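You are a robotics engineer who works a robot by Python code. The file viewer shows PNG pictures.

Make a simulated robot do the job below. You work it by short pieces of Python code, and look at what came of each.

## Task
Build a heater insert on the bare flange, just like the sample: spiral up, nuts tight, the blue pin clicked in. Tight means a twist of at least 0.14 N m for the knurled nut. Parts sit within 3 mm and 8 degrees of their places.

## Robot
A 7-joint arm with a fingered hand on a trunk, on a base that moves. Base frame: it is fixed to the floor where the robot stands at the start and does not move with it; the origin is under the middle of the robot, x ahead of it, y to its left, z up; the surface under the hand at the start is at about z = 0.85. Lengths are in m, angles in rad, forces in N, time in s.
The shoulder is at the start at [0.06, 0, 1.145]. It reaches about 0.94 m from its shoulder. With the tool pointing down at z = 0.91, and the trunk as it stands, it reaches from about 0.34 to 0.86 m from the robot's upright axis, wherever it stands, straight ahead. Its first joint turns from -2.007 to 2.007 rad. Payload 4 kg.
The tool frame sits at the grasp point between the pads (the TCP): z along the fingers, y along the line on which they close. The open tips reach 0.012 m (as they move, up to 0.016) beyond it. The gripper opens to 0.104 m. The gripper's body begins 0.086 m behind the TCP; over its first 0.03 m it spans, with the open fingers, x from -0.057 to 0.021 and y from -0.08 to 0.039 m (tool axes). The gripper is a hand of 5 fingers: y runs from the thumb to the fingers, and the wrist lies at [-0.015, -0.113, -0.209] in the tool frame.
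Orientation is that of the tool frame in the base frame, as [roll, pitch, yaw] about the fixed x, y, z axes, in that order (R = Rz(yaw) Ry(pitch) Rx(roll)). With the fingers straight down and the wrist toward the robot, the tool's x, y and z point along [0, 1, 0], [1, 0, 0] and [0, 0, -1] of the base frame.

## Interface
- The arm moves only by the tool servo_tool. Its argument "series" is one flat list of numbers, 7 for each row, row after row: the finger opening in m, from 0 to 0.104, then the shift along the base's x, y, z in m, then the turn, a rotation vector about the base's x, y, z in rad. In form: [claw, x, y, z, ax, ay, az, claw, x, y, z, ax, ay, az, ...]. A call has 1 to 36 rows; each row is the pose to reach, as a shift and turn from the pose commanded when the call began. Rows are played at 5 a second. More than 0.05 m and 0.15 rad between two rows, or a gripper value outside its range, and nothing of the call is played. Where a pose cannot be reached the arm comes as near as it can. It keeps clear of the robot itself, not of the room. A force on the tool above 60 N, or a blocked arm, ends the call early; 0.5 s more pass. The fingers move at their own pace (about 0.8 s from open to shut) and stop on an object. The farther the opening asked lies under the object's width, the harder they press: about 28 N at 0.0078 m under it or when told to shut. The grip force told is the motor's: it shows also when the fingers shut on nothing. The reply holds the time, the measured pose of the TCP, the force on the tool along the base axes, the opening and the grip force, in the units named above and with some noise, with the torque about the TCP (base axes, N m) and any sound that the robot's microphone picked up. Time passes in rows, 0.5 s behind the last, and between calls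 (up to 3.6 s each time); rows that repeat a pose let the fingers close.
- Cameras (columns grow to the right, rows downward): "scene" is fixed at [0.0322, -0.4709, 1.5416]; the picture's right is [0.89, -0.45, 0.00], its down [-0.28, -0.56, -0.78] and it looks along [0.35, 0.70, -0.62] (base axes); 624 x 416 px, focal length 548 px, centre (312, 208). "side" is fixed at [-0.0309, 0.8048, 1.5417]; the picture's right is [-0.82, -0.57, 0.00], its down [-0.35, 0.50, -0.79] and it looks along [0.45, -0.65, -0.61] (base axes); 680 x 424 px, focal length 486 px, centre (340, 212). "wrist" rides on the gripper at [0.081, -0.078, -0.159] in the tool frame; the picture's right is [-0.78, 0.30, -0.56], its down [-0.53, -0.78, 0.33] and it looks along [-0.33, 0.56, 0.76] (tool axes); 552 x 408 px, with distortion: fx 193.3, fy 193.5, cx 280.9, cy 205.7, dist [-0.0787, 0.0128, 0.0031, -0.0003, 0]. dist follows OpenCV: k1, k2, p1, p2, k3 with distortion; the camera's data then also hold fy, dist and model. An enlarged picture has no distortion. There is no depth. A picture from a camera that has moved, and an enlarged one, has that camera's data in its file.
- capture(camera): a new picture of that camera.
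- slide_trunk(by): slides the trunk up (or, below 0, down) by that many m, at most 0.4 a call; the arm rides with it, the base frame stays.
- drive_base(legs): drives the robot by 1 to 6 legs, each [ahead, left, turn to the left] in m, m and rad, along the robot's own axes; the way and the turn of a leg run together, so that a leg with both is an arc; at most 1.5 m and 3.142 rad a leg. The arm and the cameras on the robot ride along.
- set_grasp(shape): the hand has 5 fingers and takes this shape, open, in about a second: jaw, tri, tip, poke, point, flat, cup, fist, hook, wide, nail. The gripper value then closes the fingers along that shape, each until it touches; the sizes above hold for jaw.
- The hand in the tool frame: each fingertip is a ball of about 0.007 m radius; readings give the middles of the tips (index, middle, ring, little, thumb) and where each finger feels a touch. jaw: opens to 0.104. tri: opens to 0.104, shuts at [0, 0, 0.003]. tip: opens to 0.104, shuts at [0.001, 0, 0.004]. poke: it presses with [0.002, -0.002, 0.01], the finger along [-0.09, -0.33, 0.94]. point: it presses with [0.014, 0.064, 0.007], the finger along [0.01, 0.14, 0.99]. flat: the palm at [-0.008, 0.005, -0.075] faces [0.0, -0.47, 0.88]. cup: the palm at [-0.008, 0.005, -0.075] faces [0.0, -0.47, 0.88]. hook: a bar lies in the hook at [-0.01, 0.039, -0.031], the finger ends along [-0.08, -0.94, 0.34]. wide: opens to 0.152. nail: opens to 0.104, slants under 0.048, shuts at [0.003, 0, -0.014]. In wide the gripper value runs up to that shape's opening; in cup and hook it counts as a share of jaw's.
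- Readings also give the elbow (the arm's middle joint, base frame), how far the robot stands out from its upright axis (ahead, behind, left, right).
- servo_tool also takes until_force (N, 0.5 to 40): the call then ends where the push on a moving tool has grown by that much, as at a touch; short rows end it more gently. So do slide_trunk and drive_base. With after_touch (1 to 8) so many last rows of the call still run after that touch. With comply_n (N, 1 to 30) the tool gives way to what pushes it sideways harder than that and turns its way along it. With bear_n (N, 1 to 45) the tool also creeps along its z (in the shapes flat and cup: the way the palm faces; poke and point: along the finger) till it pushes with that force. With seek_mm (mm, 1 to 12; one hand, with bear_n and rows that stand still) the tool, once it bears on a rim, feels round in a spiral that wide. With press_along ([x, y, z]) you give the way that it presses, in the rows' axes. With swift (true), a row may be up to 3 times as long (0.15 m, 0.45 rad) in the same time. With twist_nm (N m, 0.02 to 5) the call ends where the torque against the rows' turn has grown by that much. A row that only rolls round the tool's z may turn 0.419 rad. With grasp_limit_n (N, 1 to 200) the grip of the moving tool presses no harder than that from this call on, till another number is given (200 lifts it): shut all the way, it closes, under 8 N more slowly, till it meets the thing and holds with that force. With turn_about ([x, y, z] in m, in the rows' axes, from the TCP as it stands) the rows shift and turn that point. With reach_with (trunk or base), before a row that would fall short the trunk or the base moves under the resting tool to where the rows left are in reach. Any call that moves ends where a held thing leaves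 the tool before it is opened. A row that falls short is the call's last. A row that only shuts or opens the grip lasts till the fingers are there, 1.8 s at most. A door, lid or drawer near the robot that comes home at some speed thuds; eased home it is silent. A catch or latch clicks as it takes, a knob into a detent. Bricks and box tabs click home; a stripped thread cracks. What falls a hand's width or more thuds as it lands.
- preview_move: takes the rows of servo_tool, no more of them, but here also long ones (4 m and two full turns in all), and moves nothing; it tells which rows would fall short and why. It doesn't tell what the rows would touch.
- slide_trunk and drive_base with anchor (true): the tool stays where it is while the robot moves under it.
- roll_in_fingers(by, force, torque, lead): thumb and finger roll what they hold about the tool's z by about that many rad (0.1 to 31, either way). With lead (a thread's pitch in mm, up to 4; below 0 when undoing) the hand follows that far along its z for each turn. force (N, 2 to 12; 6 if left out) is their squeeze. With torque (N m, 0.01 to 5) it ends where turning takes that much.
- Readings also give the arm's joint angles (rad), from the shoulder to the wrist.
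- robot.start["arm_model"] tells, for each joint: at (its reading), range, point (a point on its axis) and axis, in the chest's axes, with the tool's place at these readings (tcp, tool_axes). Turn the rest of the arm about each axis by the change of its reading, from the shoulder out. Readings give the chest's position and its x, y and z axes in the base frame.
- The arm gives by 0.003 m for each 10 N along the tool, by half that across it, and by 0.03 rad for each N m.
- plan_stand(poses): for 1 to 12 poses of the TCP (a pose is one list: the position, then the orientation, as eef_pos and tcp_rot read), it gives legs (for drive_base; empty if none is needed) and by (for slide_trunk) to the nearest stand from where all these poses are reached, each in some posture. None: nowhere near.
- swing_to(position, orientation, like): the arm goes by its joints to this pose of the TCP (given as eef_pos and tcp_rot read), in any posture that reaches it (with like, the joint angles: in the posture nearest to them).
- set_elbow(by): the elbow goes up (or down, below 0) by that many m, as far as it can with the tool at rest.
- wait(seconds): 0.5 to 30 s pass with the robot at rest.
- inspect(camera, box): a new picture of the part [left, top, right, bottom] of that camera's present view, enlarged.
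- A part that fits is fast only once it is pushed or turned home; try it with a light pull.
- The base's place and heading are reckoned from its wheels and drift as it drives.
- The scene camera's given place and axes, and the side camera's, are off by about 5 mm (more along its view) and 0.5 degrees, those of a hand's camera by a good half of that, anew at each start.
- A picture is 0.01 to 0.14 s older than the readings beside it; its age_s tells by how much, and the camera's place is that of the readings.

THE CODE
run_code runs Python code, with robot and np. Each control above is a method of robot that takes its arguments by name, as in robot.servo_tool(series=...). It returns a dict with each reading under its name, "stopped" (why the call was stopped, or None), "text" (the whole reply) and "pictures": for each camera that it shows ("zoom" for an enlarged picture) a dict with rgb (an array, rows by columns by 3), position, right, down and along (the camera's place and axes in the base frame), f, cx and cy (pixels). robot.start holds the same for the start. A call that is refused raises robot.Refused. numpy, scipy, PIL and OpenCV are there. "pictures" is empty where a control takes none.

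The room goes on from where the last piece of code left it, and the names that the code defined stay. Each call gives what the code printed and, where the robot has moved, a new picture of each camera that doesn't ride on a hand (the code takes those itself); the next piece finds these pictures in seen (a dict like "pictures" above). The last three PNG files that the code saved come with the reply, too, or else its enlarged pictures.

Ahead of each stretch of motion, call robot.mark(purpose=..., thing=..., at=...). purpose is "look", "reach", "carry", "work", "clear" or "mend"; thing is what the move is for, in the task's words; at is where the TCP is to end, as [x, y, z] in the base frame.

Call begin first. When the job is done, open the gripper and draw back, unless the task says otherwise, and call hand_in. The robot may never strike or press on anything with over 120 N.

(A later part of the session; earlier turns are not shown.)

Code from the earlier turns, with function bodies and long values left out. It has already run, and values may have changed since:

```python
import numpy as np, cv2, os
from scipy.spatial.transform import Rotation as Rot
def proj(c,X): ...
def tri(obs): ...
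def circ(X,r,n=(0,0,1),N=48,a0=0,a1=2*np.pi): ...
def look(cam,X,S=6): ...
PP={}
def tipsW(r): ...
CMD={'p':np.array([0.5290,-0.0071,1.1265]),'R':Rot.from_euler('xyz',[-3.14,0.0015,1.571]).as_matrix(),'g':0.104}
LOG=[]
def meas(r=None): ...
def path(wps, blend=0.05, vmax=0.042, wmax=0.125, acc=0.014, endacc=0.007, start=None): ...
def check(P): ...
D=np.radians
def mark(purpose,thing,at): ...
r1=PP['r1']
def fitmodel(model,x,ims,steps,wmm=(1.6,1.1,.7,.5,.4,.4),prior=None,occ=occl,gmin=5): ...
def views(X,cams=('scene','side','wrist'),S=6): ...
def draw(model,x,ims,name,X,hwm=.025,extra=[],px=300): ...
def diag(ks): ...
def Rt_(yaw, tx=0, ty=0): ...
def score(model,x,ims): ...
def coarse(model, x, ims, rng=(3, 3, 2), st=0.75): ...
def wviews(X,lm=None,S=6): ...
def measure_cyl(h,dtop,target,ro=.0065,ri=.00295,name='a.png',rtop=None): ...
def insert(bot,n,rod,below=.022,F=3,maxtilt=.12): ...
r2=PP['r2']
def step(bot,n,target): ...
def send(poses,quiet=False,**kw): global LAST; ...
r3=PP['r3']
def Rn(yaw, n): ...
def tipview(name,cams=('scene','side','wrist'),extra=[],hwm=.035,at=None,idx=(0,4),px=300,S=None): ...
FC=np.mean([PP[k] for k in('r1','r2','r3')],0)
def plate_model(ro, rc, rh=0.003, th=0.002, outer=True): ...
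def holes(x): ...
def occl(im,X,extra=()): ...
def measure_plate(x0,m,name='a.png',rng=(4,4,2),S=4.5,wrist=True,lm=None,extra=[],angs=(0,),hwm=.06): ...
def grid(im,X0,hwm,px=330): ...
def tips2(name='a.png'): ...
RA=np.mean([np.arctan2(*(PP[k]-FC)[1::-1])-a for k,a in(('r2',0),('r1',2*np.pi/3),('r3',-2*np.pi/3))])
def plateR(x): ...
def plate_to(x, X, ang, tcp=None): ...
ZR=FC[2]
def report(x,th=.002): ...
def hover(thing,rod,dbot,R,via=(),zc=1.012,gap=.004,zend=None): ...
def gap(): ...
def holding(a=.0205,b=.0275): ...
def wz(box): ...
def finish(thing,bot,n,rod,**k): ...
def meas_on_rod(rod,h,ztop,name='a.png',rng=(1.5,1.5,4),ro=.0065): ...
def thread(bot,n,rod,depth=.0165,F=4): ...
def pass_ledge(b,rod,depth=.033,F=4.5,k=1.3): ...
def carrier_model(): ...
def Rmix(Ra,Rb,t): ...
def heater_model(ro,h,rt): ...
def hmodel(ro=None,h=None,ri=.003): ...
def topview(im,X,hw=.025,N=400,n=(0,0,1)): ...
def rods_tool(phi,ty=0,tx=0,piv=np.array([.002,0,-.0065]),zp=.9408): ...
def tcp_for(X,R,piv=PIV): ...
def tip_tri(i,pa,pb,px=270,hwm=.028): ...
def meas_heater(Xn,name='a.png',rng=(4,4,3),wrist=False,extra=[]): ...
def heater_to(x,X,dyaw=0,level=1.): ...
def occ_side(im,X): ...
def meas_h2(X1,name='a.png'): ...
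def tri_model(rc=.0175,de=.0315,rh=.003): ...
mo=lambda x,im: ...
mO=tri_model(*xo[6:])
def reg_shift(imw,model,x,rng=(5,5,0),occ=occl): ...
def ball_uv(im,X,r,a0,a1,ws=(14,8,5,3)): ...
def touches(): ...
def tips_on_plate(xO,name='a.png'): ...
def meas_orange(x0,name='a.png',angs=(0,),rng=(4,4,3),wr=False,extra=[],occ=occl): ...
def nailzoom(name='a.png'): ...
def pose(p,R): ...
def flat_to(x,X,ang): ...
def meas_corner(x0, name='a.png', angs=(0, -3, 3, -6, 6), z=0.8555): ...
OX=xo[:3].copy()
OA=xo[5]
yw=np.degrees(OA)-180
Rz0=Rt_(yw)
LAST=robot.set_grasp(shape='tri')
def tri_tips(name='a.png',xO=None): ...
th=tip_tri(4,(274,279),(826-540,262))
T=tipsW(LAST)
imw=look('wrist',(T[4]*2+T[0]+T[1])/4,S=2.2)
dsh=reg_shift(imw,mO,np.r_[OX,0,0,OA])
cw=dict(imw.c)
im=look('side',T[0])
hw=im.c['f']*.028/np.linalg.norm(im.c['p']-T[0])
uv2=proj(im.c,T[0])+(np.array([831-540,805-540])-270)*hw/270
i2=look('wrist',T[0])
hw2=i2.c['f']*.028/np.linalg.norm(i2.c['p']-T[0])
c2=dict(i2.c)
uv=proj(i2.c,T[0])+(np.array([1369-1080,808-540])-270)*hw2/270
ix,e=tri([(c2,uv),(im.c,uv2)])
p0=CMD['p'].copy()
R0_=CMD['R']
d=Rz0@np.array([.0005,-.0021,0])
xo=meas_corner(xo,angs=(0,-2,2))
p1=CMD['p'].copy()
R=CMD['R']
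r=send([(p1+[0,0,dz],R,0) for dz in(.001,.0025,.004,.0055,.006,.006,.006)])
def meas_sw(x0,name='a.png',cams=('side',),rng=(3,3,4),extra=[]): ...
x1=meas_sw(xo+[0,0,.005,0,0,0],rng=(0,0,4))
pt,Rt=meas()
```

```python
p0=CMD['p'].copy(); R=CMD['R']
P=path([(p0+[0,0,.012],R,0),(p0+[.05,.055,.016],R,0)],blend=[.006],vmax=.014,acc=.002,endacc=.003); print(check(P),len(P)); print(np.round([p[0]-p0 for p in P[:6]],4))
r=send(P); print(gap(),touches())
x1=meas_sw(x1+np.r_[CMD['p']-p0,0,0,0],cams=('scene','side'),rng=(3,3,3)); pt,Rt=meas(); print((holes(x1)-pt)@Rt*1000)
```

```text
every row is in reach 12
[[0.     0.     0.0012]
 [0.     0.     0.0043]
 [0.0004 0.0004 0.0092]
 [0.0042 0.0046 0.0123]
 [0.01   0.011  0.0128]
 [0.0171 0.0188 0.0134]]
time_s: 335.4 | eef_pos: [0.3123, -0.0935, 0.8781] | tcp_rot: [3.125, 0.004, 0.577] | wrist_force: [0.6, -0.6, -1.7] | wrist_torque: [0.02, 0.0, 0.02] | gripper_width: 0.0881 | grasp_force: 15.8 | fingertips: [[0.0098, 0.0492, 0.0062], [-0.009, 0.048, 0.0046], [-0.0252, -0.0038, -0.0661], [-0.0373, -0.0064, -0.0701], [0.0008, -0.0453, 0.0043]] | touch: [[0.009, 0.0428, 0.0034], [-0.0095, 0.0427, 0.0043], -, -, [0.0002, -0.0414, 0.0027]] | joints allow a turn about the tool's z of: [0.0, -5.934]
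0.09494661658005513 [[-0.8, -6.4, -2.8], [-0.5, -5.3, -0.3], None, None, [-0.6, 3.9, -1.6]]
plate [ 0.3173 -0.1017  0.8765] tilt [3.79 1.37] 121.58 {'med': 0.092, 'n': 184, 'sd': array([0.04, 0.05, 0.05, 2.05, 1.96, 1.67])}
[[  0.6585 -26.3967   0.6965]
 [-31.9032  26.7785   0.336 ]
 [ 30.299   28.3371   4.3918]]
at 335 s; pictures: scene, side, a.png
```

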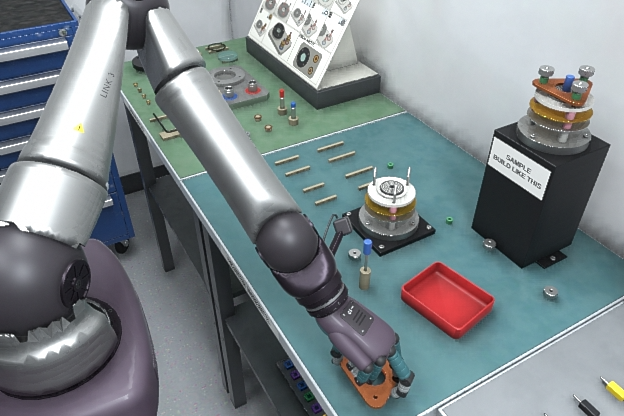

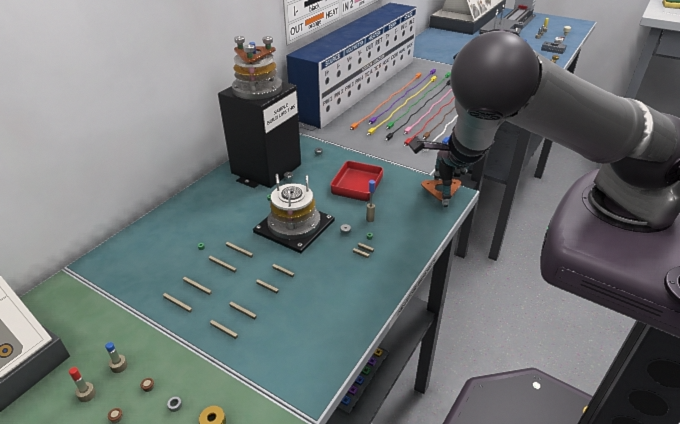

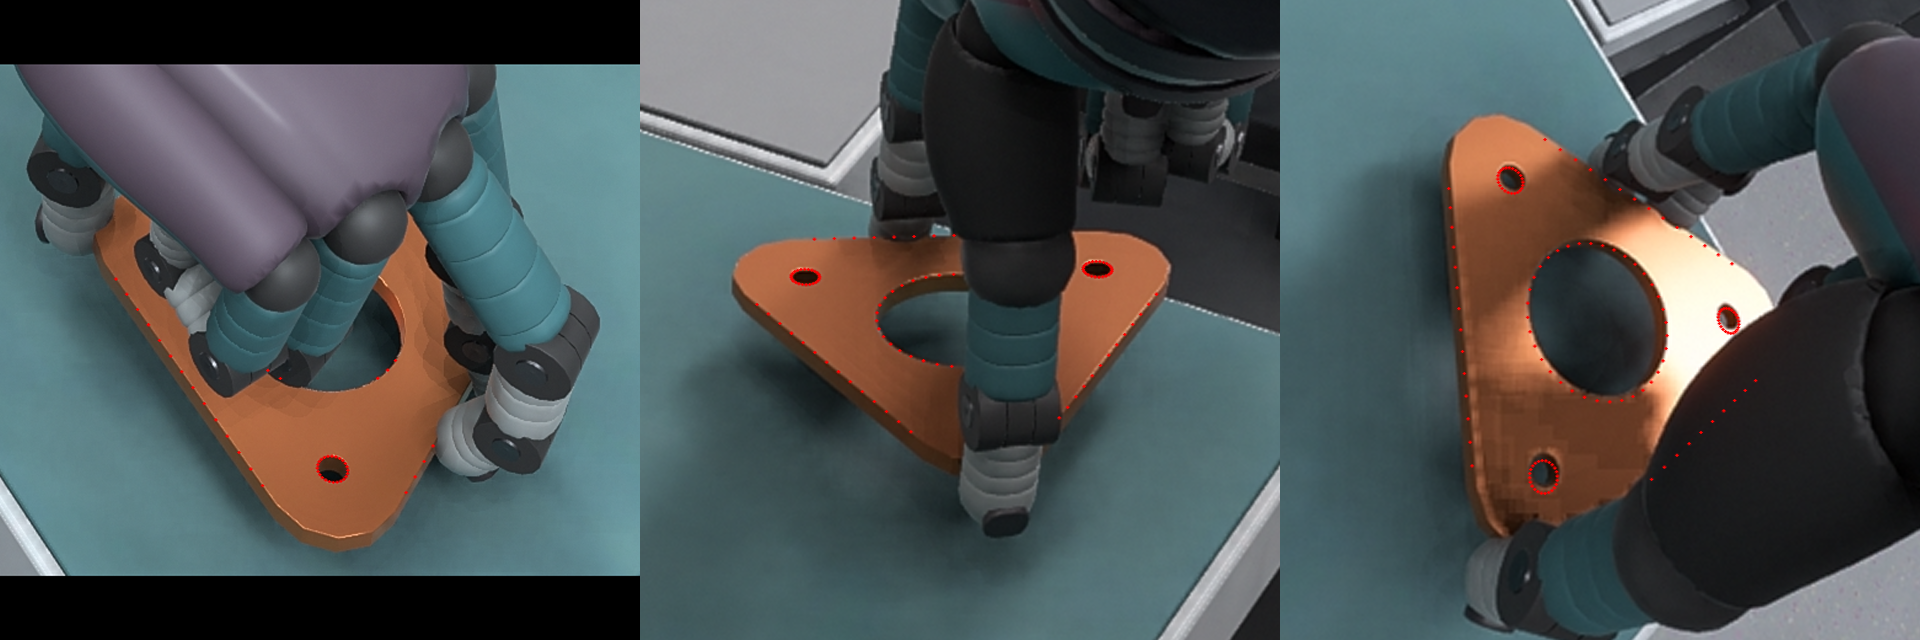

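```python
xq=x1.copy(); xq[5]-=D(120)
pe,Re=plate_to(xq,np.r_[FC[:2],ZR+.005+.005],RA); p0=CMD['p'].copy()
P=path([(p0+[.035,.045,.118],Rmix(CMD['R'],Re,.6),0),(pe+[-.004,-.005,.02],Re,0),(pe,Re,0)],blend=[.06,.012],vmax=.024,acc=.004,endacc=.003,wmax=.06)
t=check(P); print(t,len(P),pe)
for p,R_,g in P:
    dd=np.linalg.norm(p[:2]-[.408,.069])
    if dd<.09 or np.linalg.norm(p[:2]-FC[:2])<.1: print(np.round(p,3),round(dd,3))
if 'every row' in t:
    r=send(P+[P[-1]]); print(gap(),touches())
    if not r['stopped']:
        xo=meas_orange(np.r_[FC[:2],ZR+.010,0,0,RA],angs=(0,-2,2),rng=(4,4,3),extra=[circ(q,.0015,N=8) for q in(r1,r2,r3)]); report(xo,.005)
```

```text
every row is in reach 25 [0.527  0.1947 0.9877]
[ 0.376 -0.008  0.997] 0.083
[0.39  0.011 0.999] 0.06
[0.404 0.03  1.   ] 0.039
[0.418 0.049 1.001] 0.022
[0.433 0.068 1.002] 0.025
[0.447 0.087 1.002] 0.043
[0.461 0.106 1.003] 0.064
[0.475 0.125 1.004] 0.087
[0.488 0.143 1.005] 0.109
[0.5   0.158 1.006] 0.128
[0.51  0.172 1.007] 0.145
[0.518 0.183 1.007] 0.158
[0.523 0.19  1.002] 0.167
[0.526 0.193 0.995] 0.171
[0.527 0.194 0.99 ] 0.172
[0.527 0.195 0.988] 0.173
time_s: 341.5 | eef_pos: [0.5256, 0.1945, 0.9877] | tcp_rot: [3.114, -0.066, 0.598] | wrist_force: [1.0, 0.2, -1.5] | wrist_torque: [-0.01, 0.01, 0.01] | gripper_width: 0.0882 | grasp_force: 16.1 | fingertips: [[0.0081, 0.0485, 0.0067], [-0.009, 0.048, 0.0046], [-0.0252, -0.0038, -0.0661], [-0.0373, -0.0064, -0.0701], [-0.0012, -0.0459, 0.003]] | touch: [[0.0081, 0.0427, 0.0047], [-0.0092, 0.0428, 0.0043], -, -, [-0.0009, -0.0402, 0.0039]] | joints allow a turn about the tool's z of: [1.396, -3.665]
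0.09492913146131698 [[0.0, -5.8, -2.0], [-0.2, -5.2, -0.3], None, None, [0.3, 5.7, 0.9]]
plate [0.5318 0.1865 0.986 ] tilt [0.93 0.09] hole at 2.54 {'med': 0.078, 'n': 189, 'sd': array([0.05, 0.04, 0.04, 1.69, 1.57, 1.72])}
  hole underside - rod tip [-0.77  1.09  3.86]
  hole underside - rod tip [-0.71  1.28  4.71]
  hole underside - rod tip [-0.88  1.27  4.75]
at 342 s; pictures: scene, side, a.png
```

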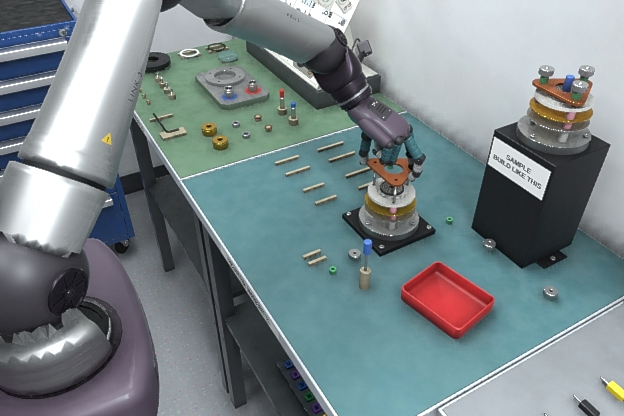

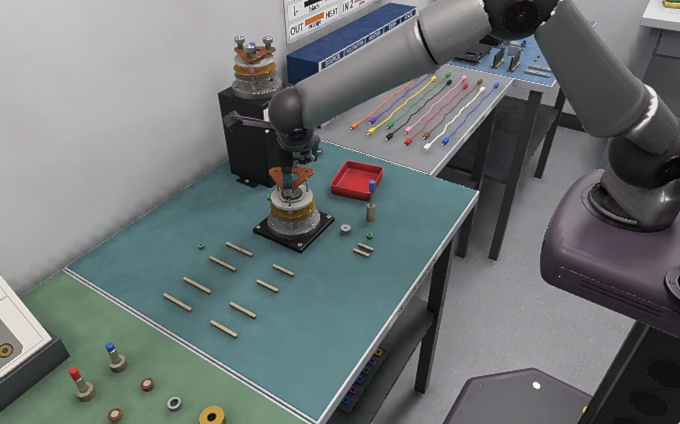

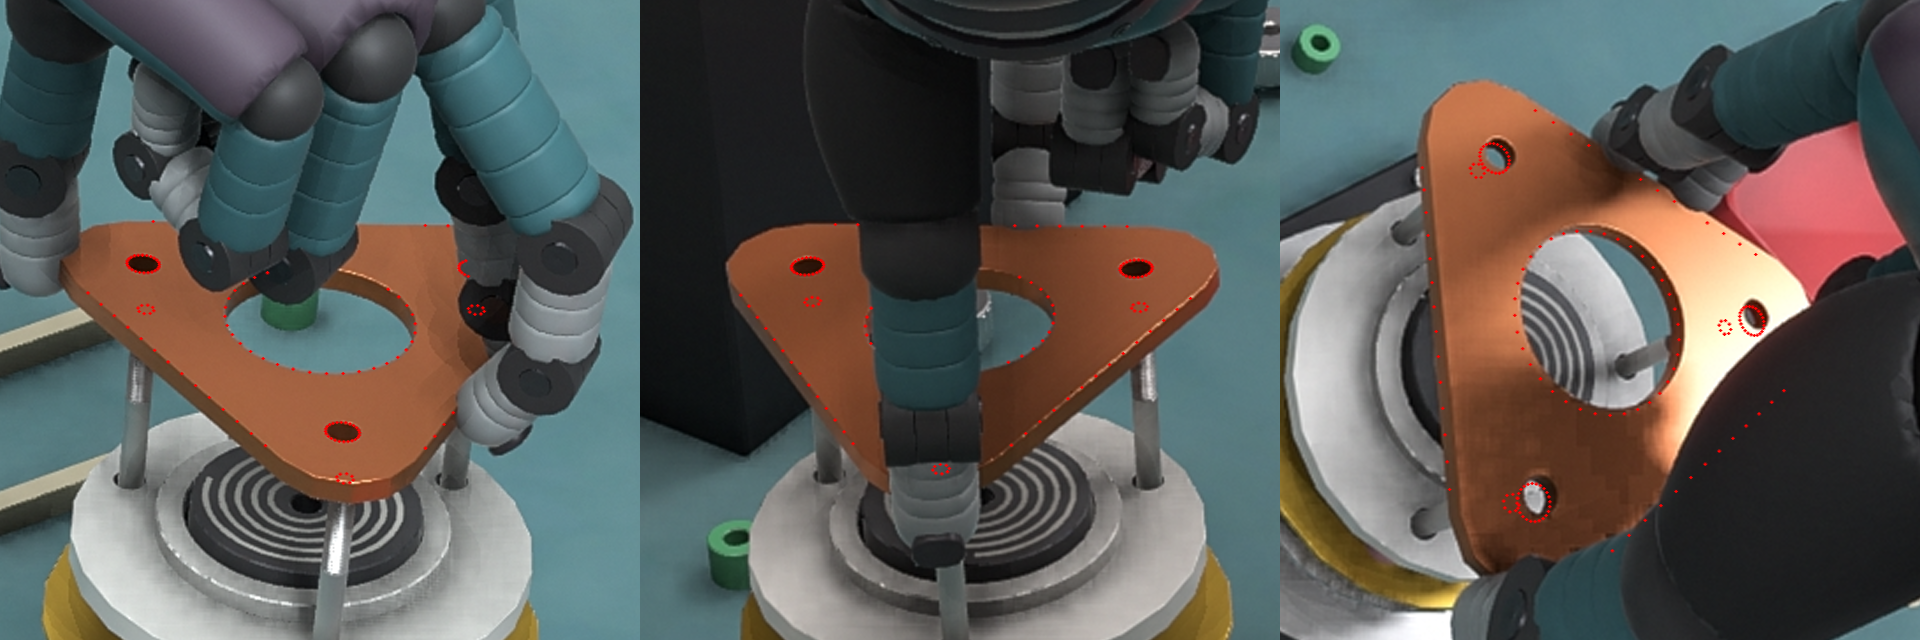

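```python
pa,Ra=plate_to(xo,np.r_[FC[:2],ZR+.005+.002],RA); p0=CMD['p'].copy()
P=[((p0+pa)/2*[0,0,1]+pa*[1,1,0],Ra,0),(pa,Ra,0)]+[(pa-[0,0,dz],Ra,0) for dz in(.0012,.0026,.0042,.0065,.010,.014,.017,.019)]
r=send(P,until_force=3.5); print(gap(),touches())
zt=ZR+.007-(pa[2]-CMD['p'][2])
xo=meas_orange(np.r_[FC[:2],zt,0,0,RA],angs=(0,),rng=(2,2,3)); report(xo,.005)
```

```text
time_s: 343.9 | eef_pos: [0.5278, 0.1926, 0.9653] | tcp_rot: [3.103, -0.08, 0.607] | wrist_force: [0.5, 0.4, -1.8] | wrist_torque: [0.02, 0.0, 0.0] | gripper_width: 0.0881 | grasp_force: 16.6 | fingertips: [[0.0081, 0.0485, 0.0067], [-0.009, 0.048, 0.0046], [-0.0252, -0.0038, -0.0661], [-0.0373, -0.0064, -0.0701], [0.0005, -0.0453, 0.0046]] | touch: [[0.0079, 0.0441, 0.0044], [-0.0088, 0.0433, 0.0037], -, -, [0.0013, -0.041, 0.0037]] | joints allow a turn about the tool's z of: [1.571, -3.84]
0.09413081323349967 [[-0.2, -4.4, -2.3], [0.2, -4.7, -0.9], None, None, [0.8, 4.3, -0.9]]
plate [0.5326 0.1846 0.9647] tilt [1.19 0.87] hole at 2.67 {'med': 0.085, 'n': 154, 'sd': array([0.05, 0.05, 0.05, 1.86, 1.92, 1.86])}
  hole underside - rod tip [ -0.05  -0.81 -17.63]
  hole underside - rod tip [ -0.05  -0.74 -16.92]
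  hole underside - rod tip [ -0.07  -0.73 -16.05]
at 344 s; pictures: scene, side, a.png
```

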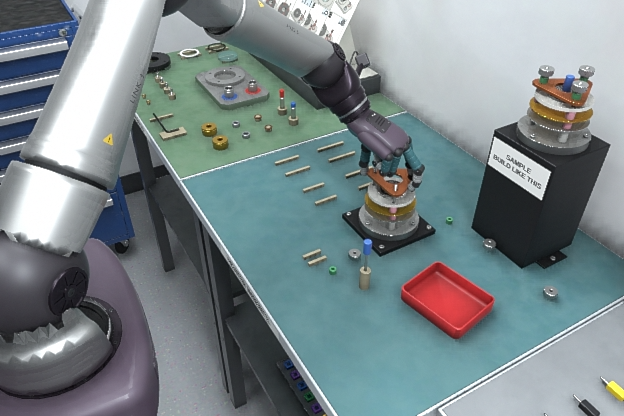

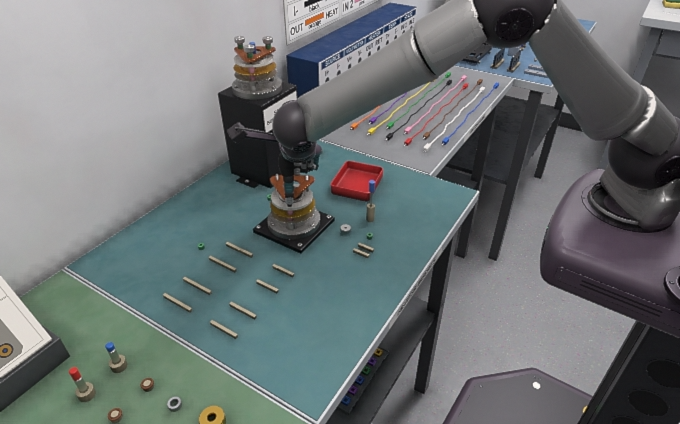

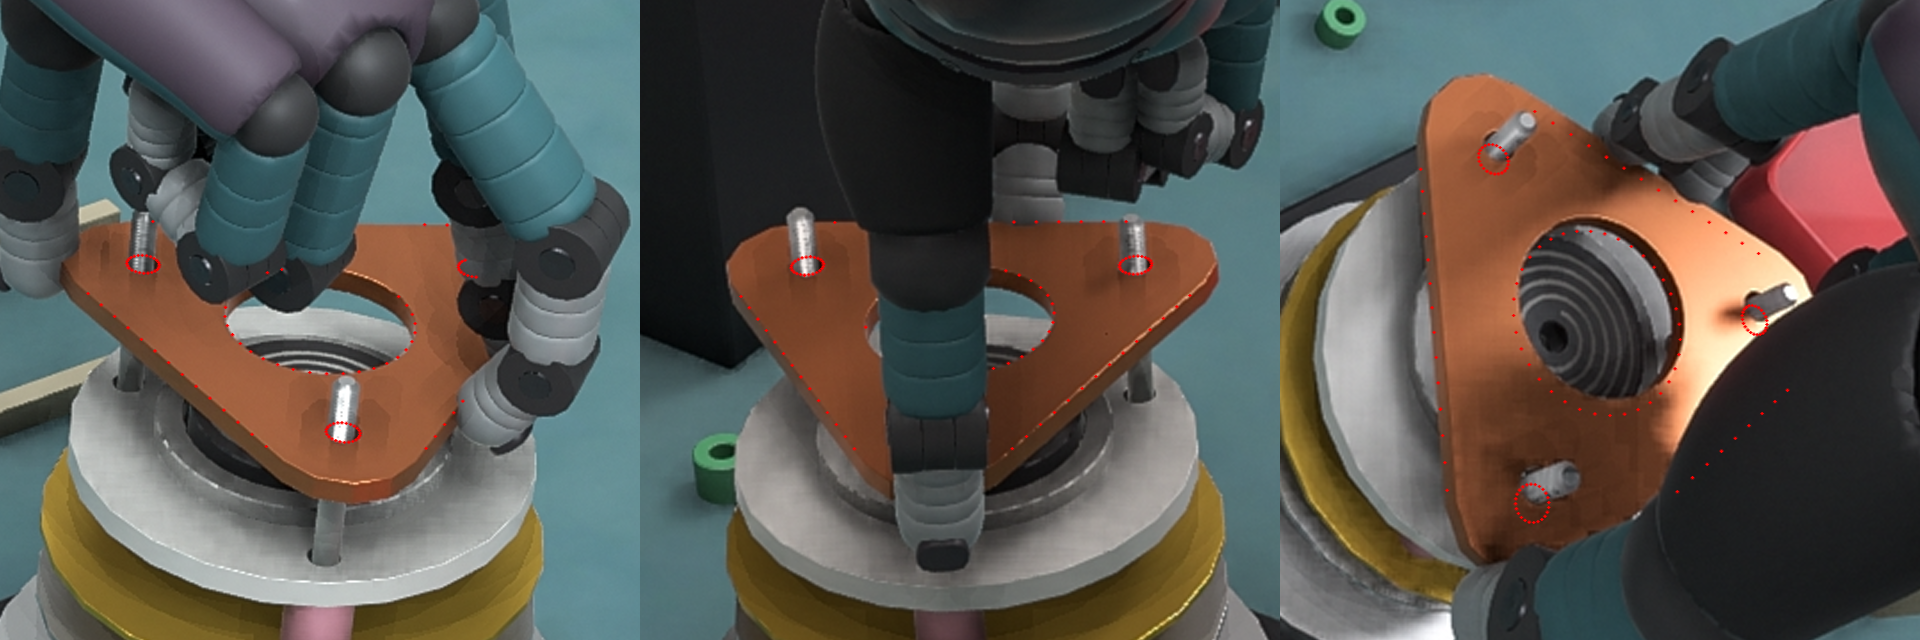

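```python
p0=CMD['p'].copy(); R=CMD['R']; d=np.array([.00005,.0008,0])
P=[(p0+d,R,0)]*2+[(p0+d-[0,0,dz],R,0) for dz in(.001,.002,.0027,.0034,.0041,.005,.007,.010,.0125,.014,.015,.016)]
r=send(P,until_force=4); print(gap(),touches())
zt=xo[2]-(p0[2]-CMD['p'][2])
xo=meas_orange(np.r_[FC[:2],zt,0,0,RA],angs=(0,),rng=(2,2,3)); report(xo,.005)
```

```text
time_s: 347.0 | eef_pos: [0.5271, 0.1931, 0.9512] | tcp_rot: [3.103, -0.082, 0.607] | wrist_force: [-1.7, -1.0, -0.1] | wrist_torque: [-0.03, -0.05, -0.05] | gripper_width: 0.0887 | grasp_force: 16.3 | fingertips: [[0.0081, 0.0485, 0.0067], [-0.009, 0.048, 0.0046], [-0.0252, -0.0038, -0.0661], [-0.0373, -0.0064, -0.0701], [-0.0006, -0.0462, 0.0042]] | touch: [[0.0087, 0.0441, 0.0052], [-0.0092, 0.0436, 0.0039], -, -, [-0.0002, -0.0417, 0.004]] | joints allow a turn about the tool's z of: [1.571, -1.396]
0.09513164562857095 [[0.6, -4.4, -1.5], [-0.2, -4.4, -0.7], None, None, [0.4, 4.5, -0.2]]
plate [0.5329 0.1856 0.9497] tilt [1.32 0.41] hole at 2.83 {'med': 0.085, 'n': 156, 'sd': array([0.05, 0.05, 0.05, 1.79, 1.95, 1.8 ])}
  hole underside - rod tip [  0.21   0.33 -32.75]
  hole underside - rod tip [  0.13   0.24 -31.68]
  hole underside - rod tip [  0.28   0.25 -31.32]
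at 347 s; pictures: scene, side, a.png
```

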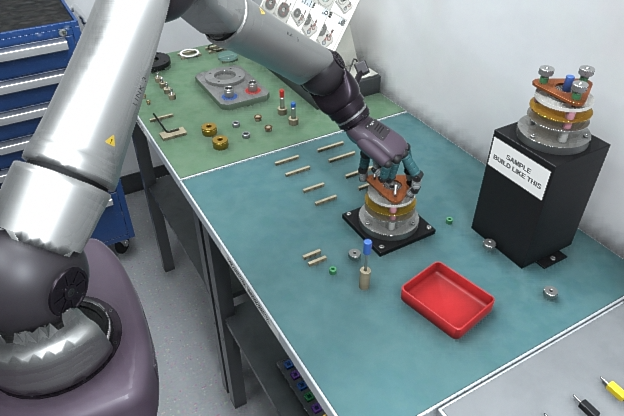

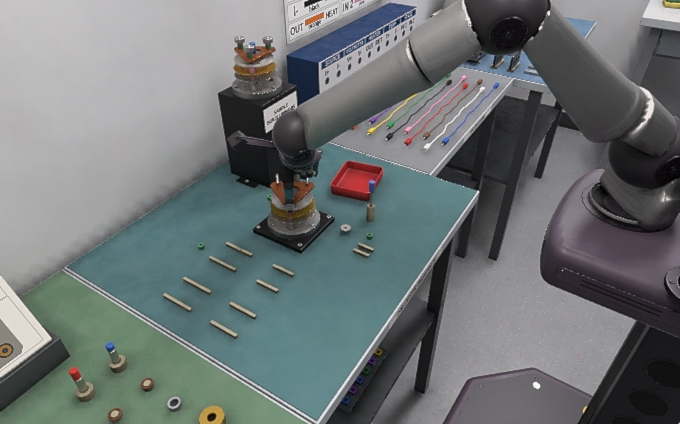

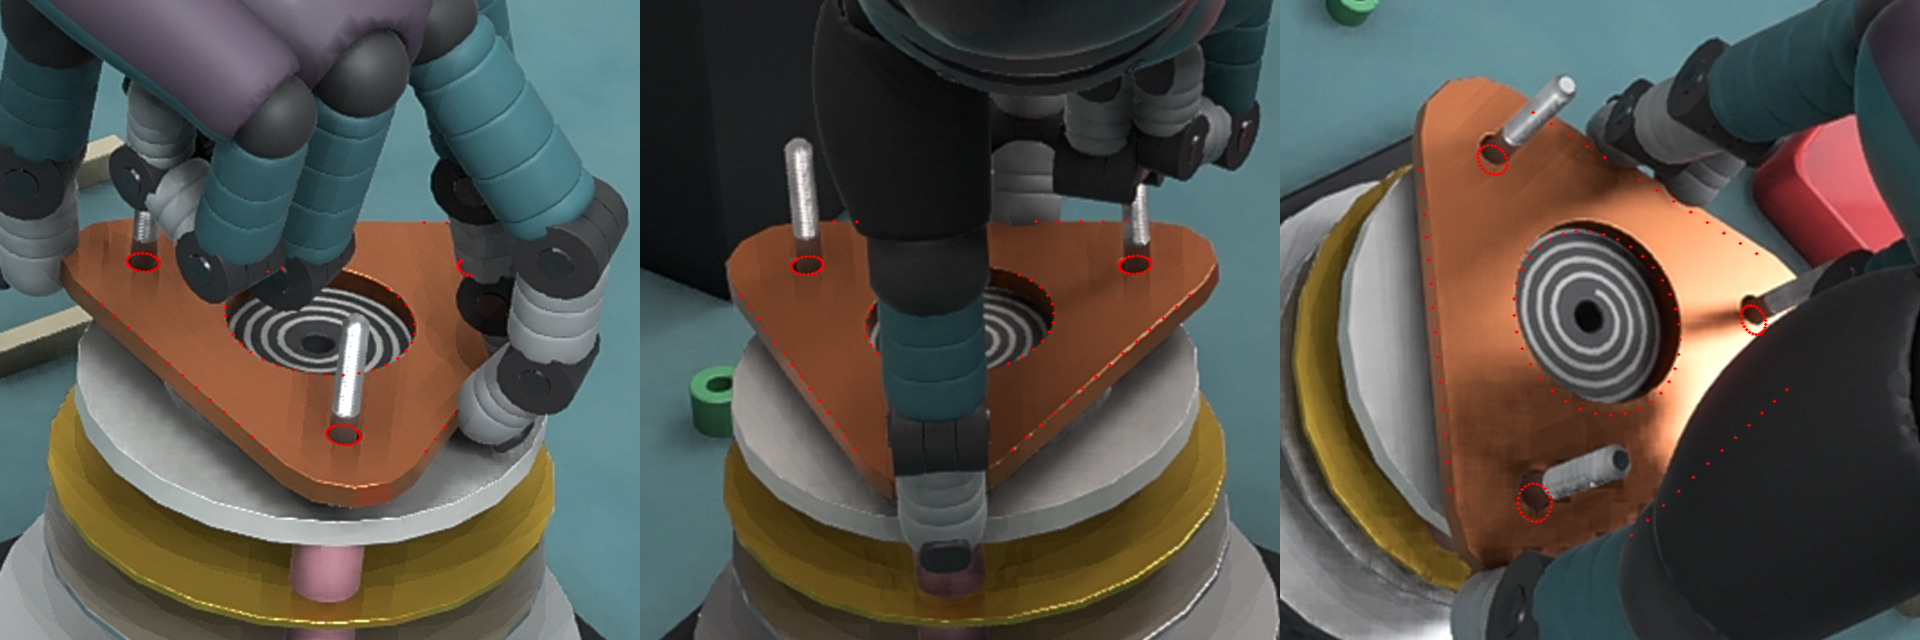

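```python
import inspect as _i
from PIL import Image
for cn,fn in (('scene','a.png'),('side','b.png')):
    p=robot.capture(camera=cn)['pictures'][cn]
    Image.fromarray(p['rgb']).resize((p['rgb'].shape[1]*2,p['rgb'].shape[0]*2),Image.LANCZOS).save(fn)
```

```text
at 347 s; pictures: a.png, b.png
```

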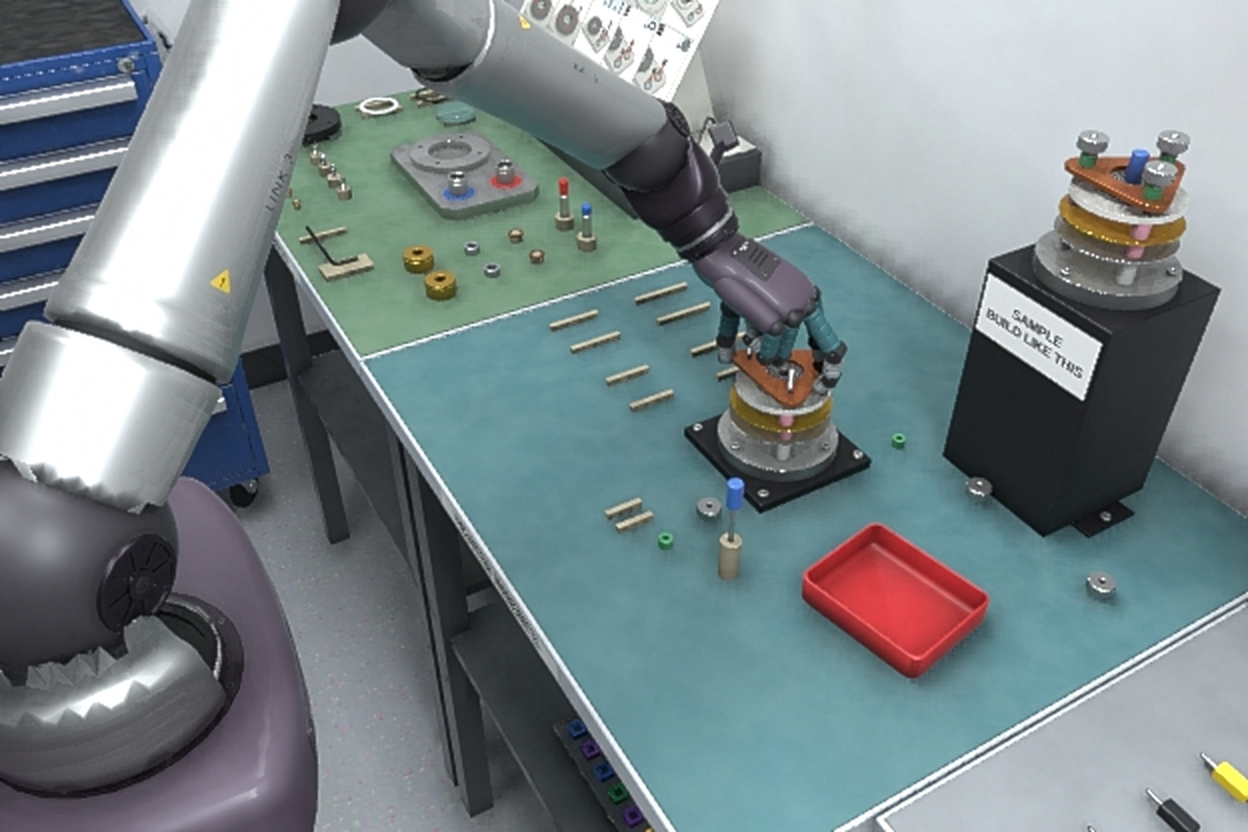

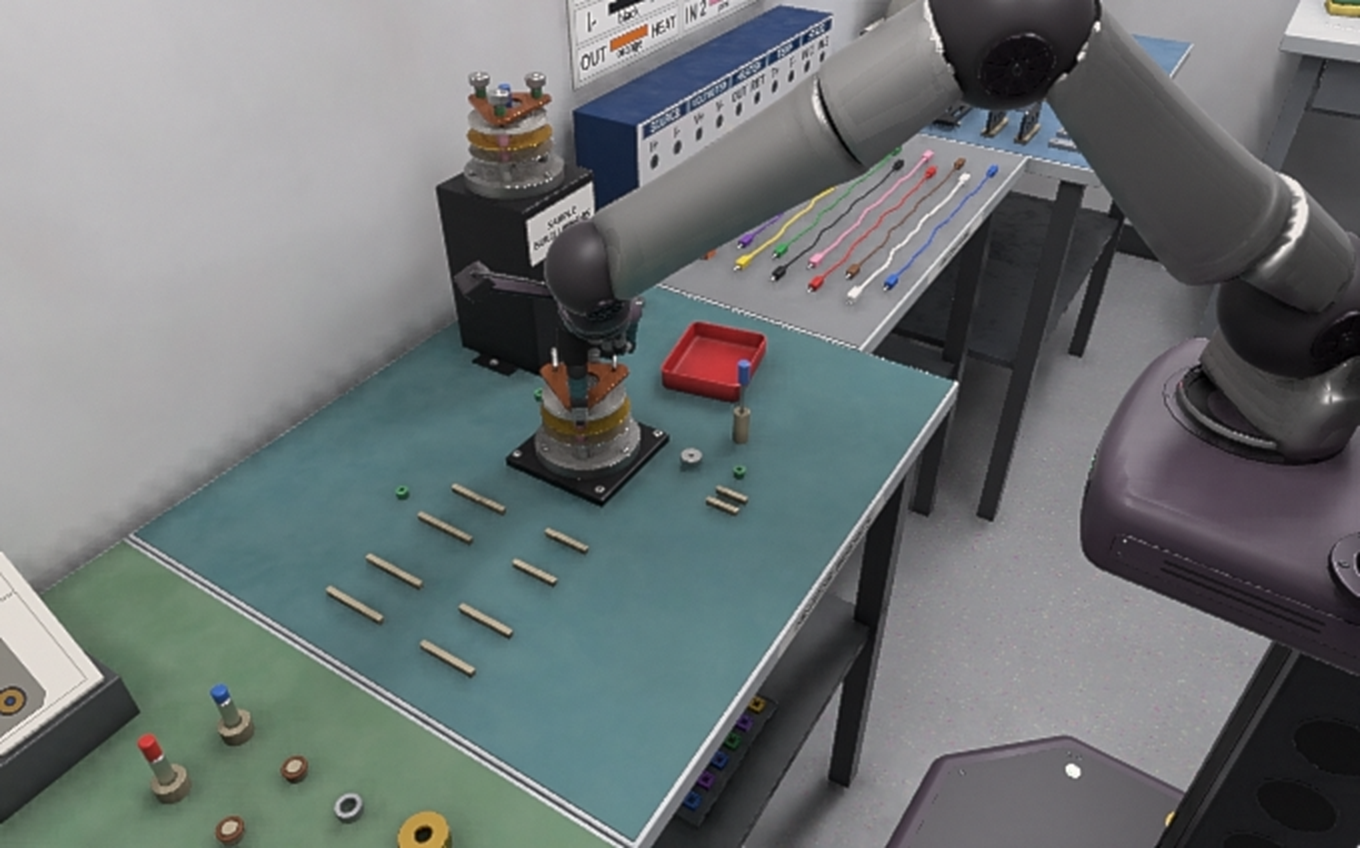

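```python
p0=CMD['p'].copy(); R=CMD['R']
mark('clear','orange triangle',p0+[0,0,.06])
P=[(p0,R,.099),(p0,R,.099)]+path([(p0+[0,0,.06],R,.099)],start=(p0,R,.099),acc=.008)
r=send(P)
xo=meas_orange(xo,'a.png'); report(xo,.005)
```

```text
time_s: 351.8 | eef_pos: [0.5273, 0.1937, 1.0091] | tcp_rot: [3.101, -0.08, 0.607] | wrist_force: [0.0, -0.3, 0.3] | wrist_torque: [0.01, 0.02, -0.04] | gripper_width: 0.0969 | grasp_force: 0.0 | fingertips: [[0.0084, 0.055, 0.0038], [-0.0086, 0.0567, 0.0045], [-0.0247, -0.006, -0.0558], [-0.0374, -0.008, -0.0621], [-0.001, -0.0575, 0.0018]] | joints allow a turn about the tool's z of: [1.396, -3.665]
plate [0.5328 0.1856 0.9494] tilt [ 0.03 -0.03] hole at 2.95 {'med': 0.097, 'n': 234, 'sd': array([0.04, 0.04, 0.04, 1.51, 1.47, 1.38])}
  hole underside - rod tip [  0.23   0.47 -32.22]
  hole underside - rod tip [  0.08   0.25 -32.18]
  hole underside - rod tip [  0.37   0.27 -32.23]
at 352 s; pictures: scene, side, a.png
```

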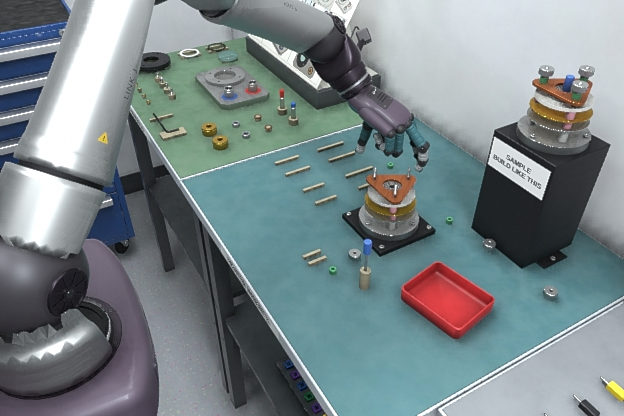

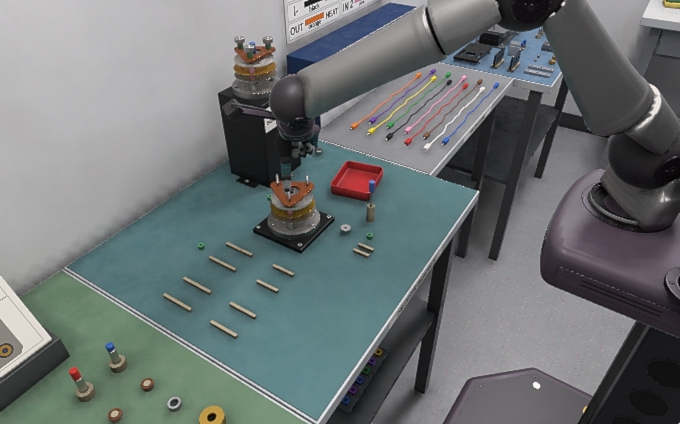

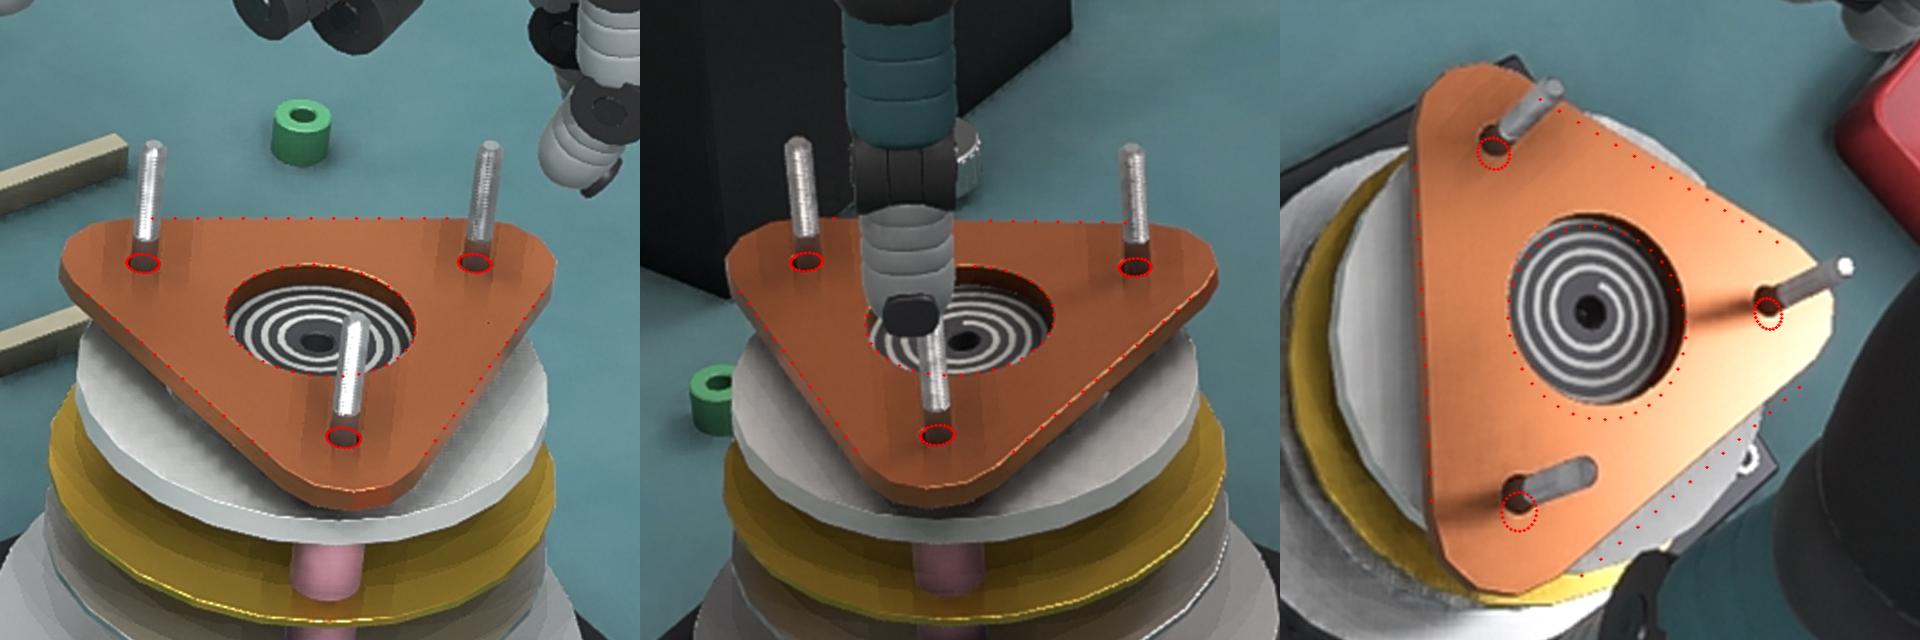

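```python
for i,(p,R,r) in enumerate(LOG):
    if r.get('shape')=='tip' and r['grasp_force']>2 and r['eef_pos'][2]<0.87:
        print(i,np.round(p,4),np.round(r['eef_pos'],4),np.round(r['tcp_rot'],3),r['wrist_force'],r['grasp_force'],np.round(np.array(r['fingertips'])[[0,4]],4).tolist(),[l for l in r['text'].split('\n') if l.startswith('touch')])
print({k:PP[k] for k in('w1','w2','w3','pA','pB','pC','pD','pE','pF')})
for k,yaw in(('gB',15),('gA',-55),('gC',-110),('nC',-20),('nB',-90)):
    P=path([(np.r_[PP[k][:2],.95],Rt_(yaw,1.5,-2),.026),(np.r_[PP[k][:2],.862],Rt_(yaw,1.5,-2),.026)])
    print(k,check(P))
```

```text
1 [0.2742 0.3286 0.868 ] [0.2735 0.3283 0.8673] [-3.138 -0.002  1.741] [-0.4, -0.3, 0.3] 6.0 [[0.0005, 0.0105, 0.0038], [-0.0002, -0.0108, 0.0024]] ['touch: [[0.0, 0.0063, 0.0041], -, -, -, [0.0011, -0.0058, 0.0031]]']
5 [0.5227 0.4178 0.8688] [0.5223 0.4177 0.8677] [ 3.105 -0.002  1.567] [-0.1, 0.4, 0.0] 5.6 [[0.0014, 0.011, 0.004], [0.0003, -0.012, 0.0034]] ['touch: [[0.0004, 0.0057, 0.0041], -, -, -, [0.0007, -0.0058, 0.0031]]']
11 [0.3239 0.0639 0.8688] [0.3243 0.0645 0.8689] [3.105 0.004 0.961] [-1.0, -0.1, 0.2] 5.8 [[0.0006, 0.0091, 0.0044], [-0.0003, -0.0142, 0.0029]] ['touch: [[-0.0003, 0.0045, 0.0029], -, -, -, [0.0009, -0.0076, 0.0033]]']
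30 [0.4159 0.3174 0.8626] [0.4165 0.3169 0.8634] [ 3.112 -0.003  1.778] [0.1, -1.0, -0.4] 6.3 [[0.0012, 0.0113, 0.0036], [0.0001, -0.0119, 0.002]] ['touch: [[-0.0001, 0.0064, 0.0041], -, -, -, [0.0011, -0.0056, 0.0029]]']
34 [0.5309 0.3297 0.8624] [0.5307 0.3298 0.863 ] [ 3.108 -0.001  1.627] [-0.1, -0.5, 1.9] 3.9 [[0.0005, 0.0101, 0.0044], [-0.0003, -0.0137, 0.004]] ['touch: [[0.0022, 0.0047, 0.0058], -, -, -, [0.0017, -0.0099, 0.0062]]']
38 [0.3992 0.2039 0.8632] [0.4012 0.2049 0.8643] [ 3.105 -0.003  1.436] [-0.5, 0.7, 0.4] 5.8 [[0.001, 0.0079, 0.0039], [0.0003, -0.014, 0.0025]] ['touch: [[0.0008, 0.0051, 0.0046], -, -, -, [0.0004, -0.0076, 0.0029]]']
56 [0.3245 0.1326 0.863 ] [0.3237 0.1337 0.8621] [3.109 0.001 1.19 ] [-0.7, -0.4, 4.1] 6.3 [[0.0014, 0.0101, 0.0041], [-0.0002, -0.0127, 0.0031]] ['touch: [[0.0, 0.0044, 0.0038], -, -, -, [0.0023, -0.0104, 0.0066]]']
60 [0.3234 0.2518 0.8632] [0.3238 0.252  0.8637] [3.107 0.006 1.572] [0.0, -0.1, -0.5] 5.3 [[0.0009, 0.0114, 0.0043], [-0.0005, -0.0122, 0.0023]] ['touch: [[0.0017, 0.0076, 0.0038], -, -, -, [0.0004, -0.0058, 0.0026]]']
69 [0.7846 0.2051 0.8632] [0.782  0.2043 0.8642] [ 3.092 -0.001  1.433] [0.0, -0.7, -0.9] 6.3 [[0.0003, 0.0111, 0.0049], [0.0006, -0.0113, 0.003]] ['touch: [[-0.0002, 0.0058, 0.0045], -, -, -, [0.0, -0.0063, 0.0033]]']
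{'w1': array([0.2742, 0.3286, 0.8722]), 'w2': array([0.5227, 0.4178, 0.8723]), 'w3': array([0.3239, 0.0639, 0.8723]), 'pA': array([0.3234, 0.2518, 0.8643]), 'pB': array([0.4159, 0.3174, 0.8643]), 'pC': array([0.5309, 0.3297, 0.8643]), 'pD': array([0.3992, 0.2039, 0.8643]), 'pE': array([0.3245, 0.1326, 0.8643]), 'pF': array([0.7846, 0.2051, 0.8643])}
gB every row is in reach
gA every row is in reach
gC would fall short: row 8, 9, 10, 11, 12, 13, 14 (row 8: joint 4 at its end (1 is at the shoulder); short by 0.016 m and 0.105 rad; no clear posture reaches the last pose from here; it does with the base 0.2 m ahead and 0.0 to the left; it does with the tool turned by [0.227, -0.471, -0.017] rad about the base axes; with reach_with the robot looks for a place from which the rows are in reach)
nC every row is in reach
nB would fall short: row 7, 8, 9, 10, 11, 12 (row 7: joint 4 at its end (1 is at the shoulder); short by 0.01 m and 0.017 rad; no clear posture reaches the last pose from here; it does with the base 0.1 m ahead and 0.0 to the left; it does with the tool turned by [0.367, -0.367, -0.017] rad about the base axes; with reach_with the robot looks for a place from which the rows are in reach)
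at 352 s; pictures: scene, side
```

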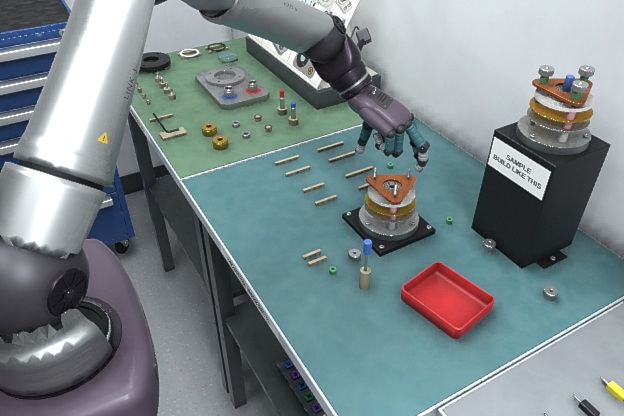

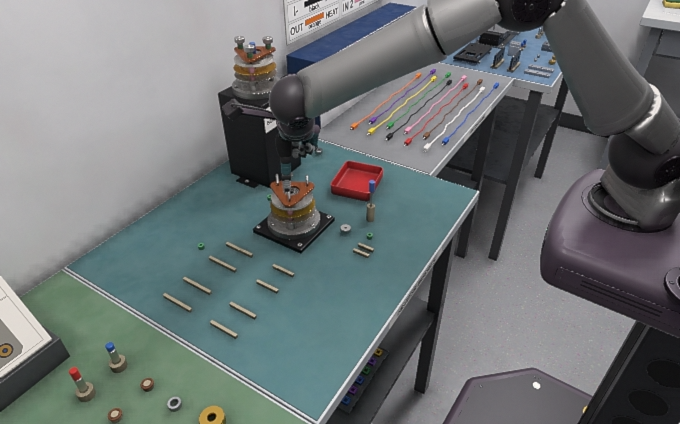

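```python
print(robot.start['arm_model'])
def pose6(p,R): return [float(a) for a in p]+[float(a) for a in Rot.from_matrix(R).as_euler('xyz')]
for k,yaw in(('gC',-100),('gC',-110),('nB',-90),('nB',-110),('nB',90)):
    r=robot.plan_stand(poses=[pose6(np.r_[PP[k][:2],.862],Rt_(yaw,0,0))]); print(k,yaw,r['text'][:300].split('fingertips')[0])
```

```text
{'at': [0.01065, 0.12374, -0.05812, 1.91323, 0.10542, 0.46234, -0.14469], 'range': [[-1.95477, 1.95477], [-0.31416, 2.70526], [-2.56563, 2.56563], [0.03491, 2.6529], [-2.86234, 2.86234], [-2.00713, 2.00713], [-3.00197, 3.00197]], 'point': [[0.059, -0.0006, -0.0998], [0.0589, -0.0007, 0.0002], [0.0717, -0.0009, 0.1044], [0.1017, -0.0014, 0.3475], [0.2016, -0.0085, 0.2973], [0.4138, -0.0237, 0.1906], [0.4559, -0.0237, 0.1348]], 'axis': [[0.001, 0.0006, -1.0], [0.0107, 0.9999, 0.0006], [0.1224, -0.0019, 0.9925], [0.0683, 0.9976, -0.0065], [0.8916, -0.064, -0.4483], [0.1151, 0.9895, 0.0876], [0.6027, 0.0006, -0.798]], 'slides': [False, False, False, False, False, False, False], 'tcp': [0.5274, -0.0086, -0.0185], 'tool_axes': [[0.0001, 1.0, 0.0008], [1.0, -0.0001, 0.001], [0.001, 0.0008, -1.0]]}
gC -100 legs: [[0.15, 0.15, 0.0]]
by: 0.0
gC -110 legs: [[0.225, 0.15, 0.0]]
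by: 0.0
nB -90 legs: [[0.15, 0.075, 0.0]]
by: 0.0
nB -110 legs: [[0.225, 0.15, 0.0]]
by: 0.0
nB 90 legs: [[0.225, 0.15, 0.0]]
by: 0.0
at 352 s; pictures: scene, side
```

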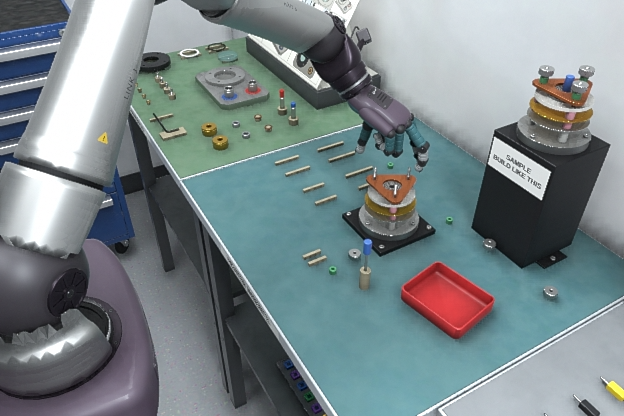

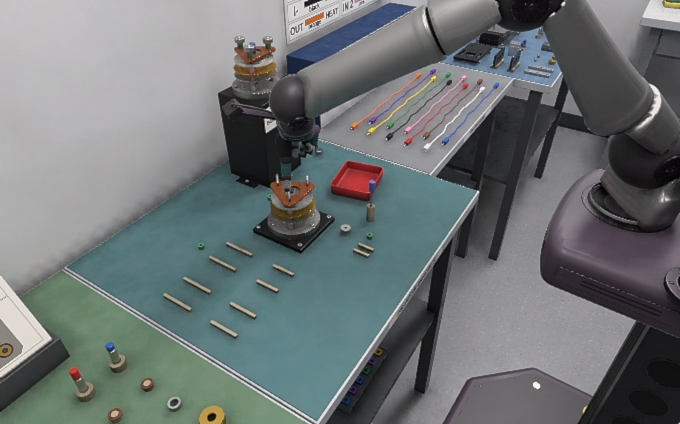

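```python
def prev_at(X,R,dx,dy=0,g=.026):
    X=np.array(X,float)-[dx,dy,0]
    P=path([(np.r_[X[:2],1.0],R,g),(X,R,g)],blend=.01)
    return check(P)[:260]
for dx,dy in((.11,0),(.11,.06),(.14,0),(.11,.12)):
    print('--',dx,dy)
    for k,yaw in(('gC',-100),('gC',-110),('nB',-90),('nB',-100)):
        print(k,yaw,prev_at(np.r_[PP[k][:2],.862],Rt_(yaw,0,0),dx,dy))
```

```text
-- 0.11 0
gC -100 every row is in reach
gC -110 every row is in reach
nB -90 every row is in reach
nB -100 every row is in reach
-- 0.11 0.06
gC -100 every row is in reach
gC -110 every row is in reach
nB -90 every row is in reach
nB -100 every row is in reach
-- 0.14 0
gC -100 every row is in reach
gC -110 every row is in reach
nB -90 every row is in reach
nB -100 every row is in reach
-- 0.11 0.12
gC -100 every row is in reach
gC -110 every row is in reach
nB -90 every row is in reach
nB -100 every row is in reach
at 352 s; pictures: scene, side
```

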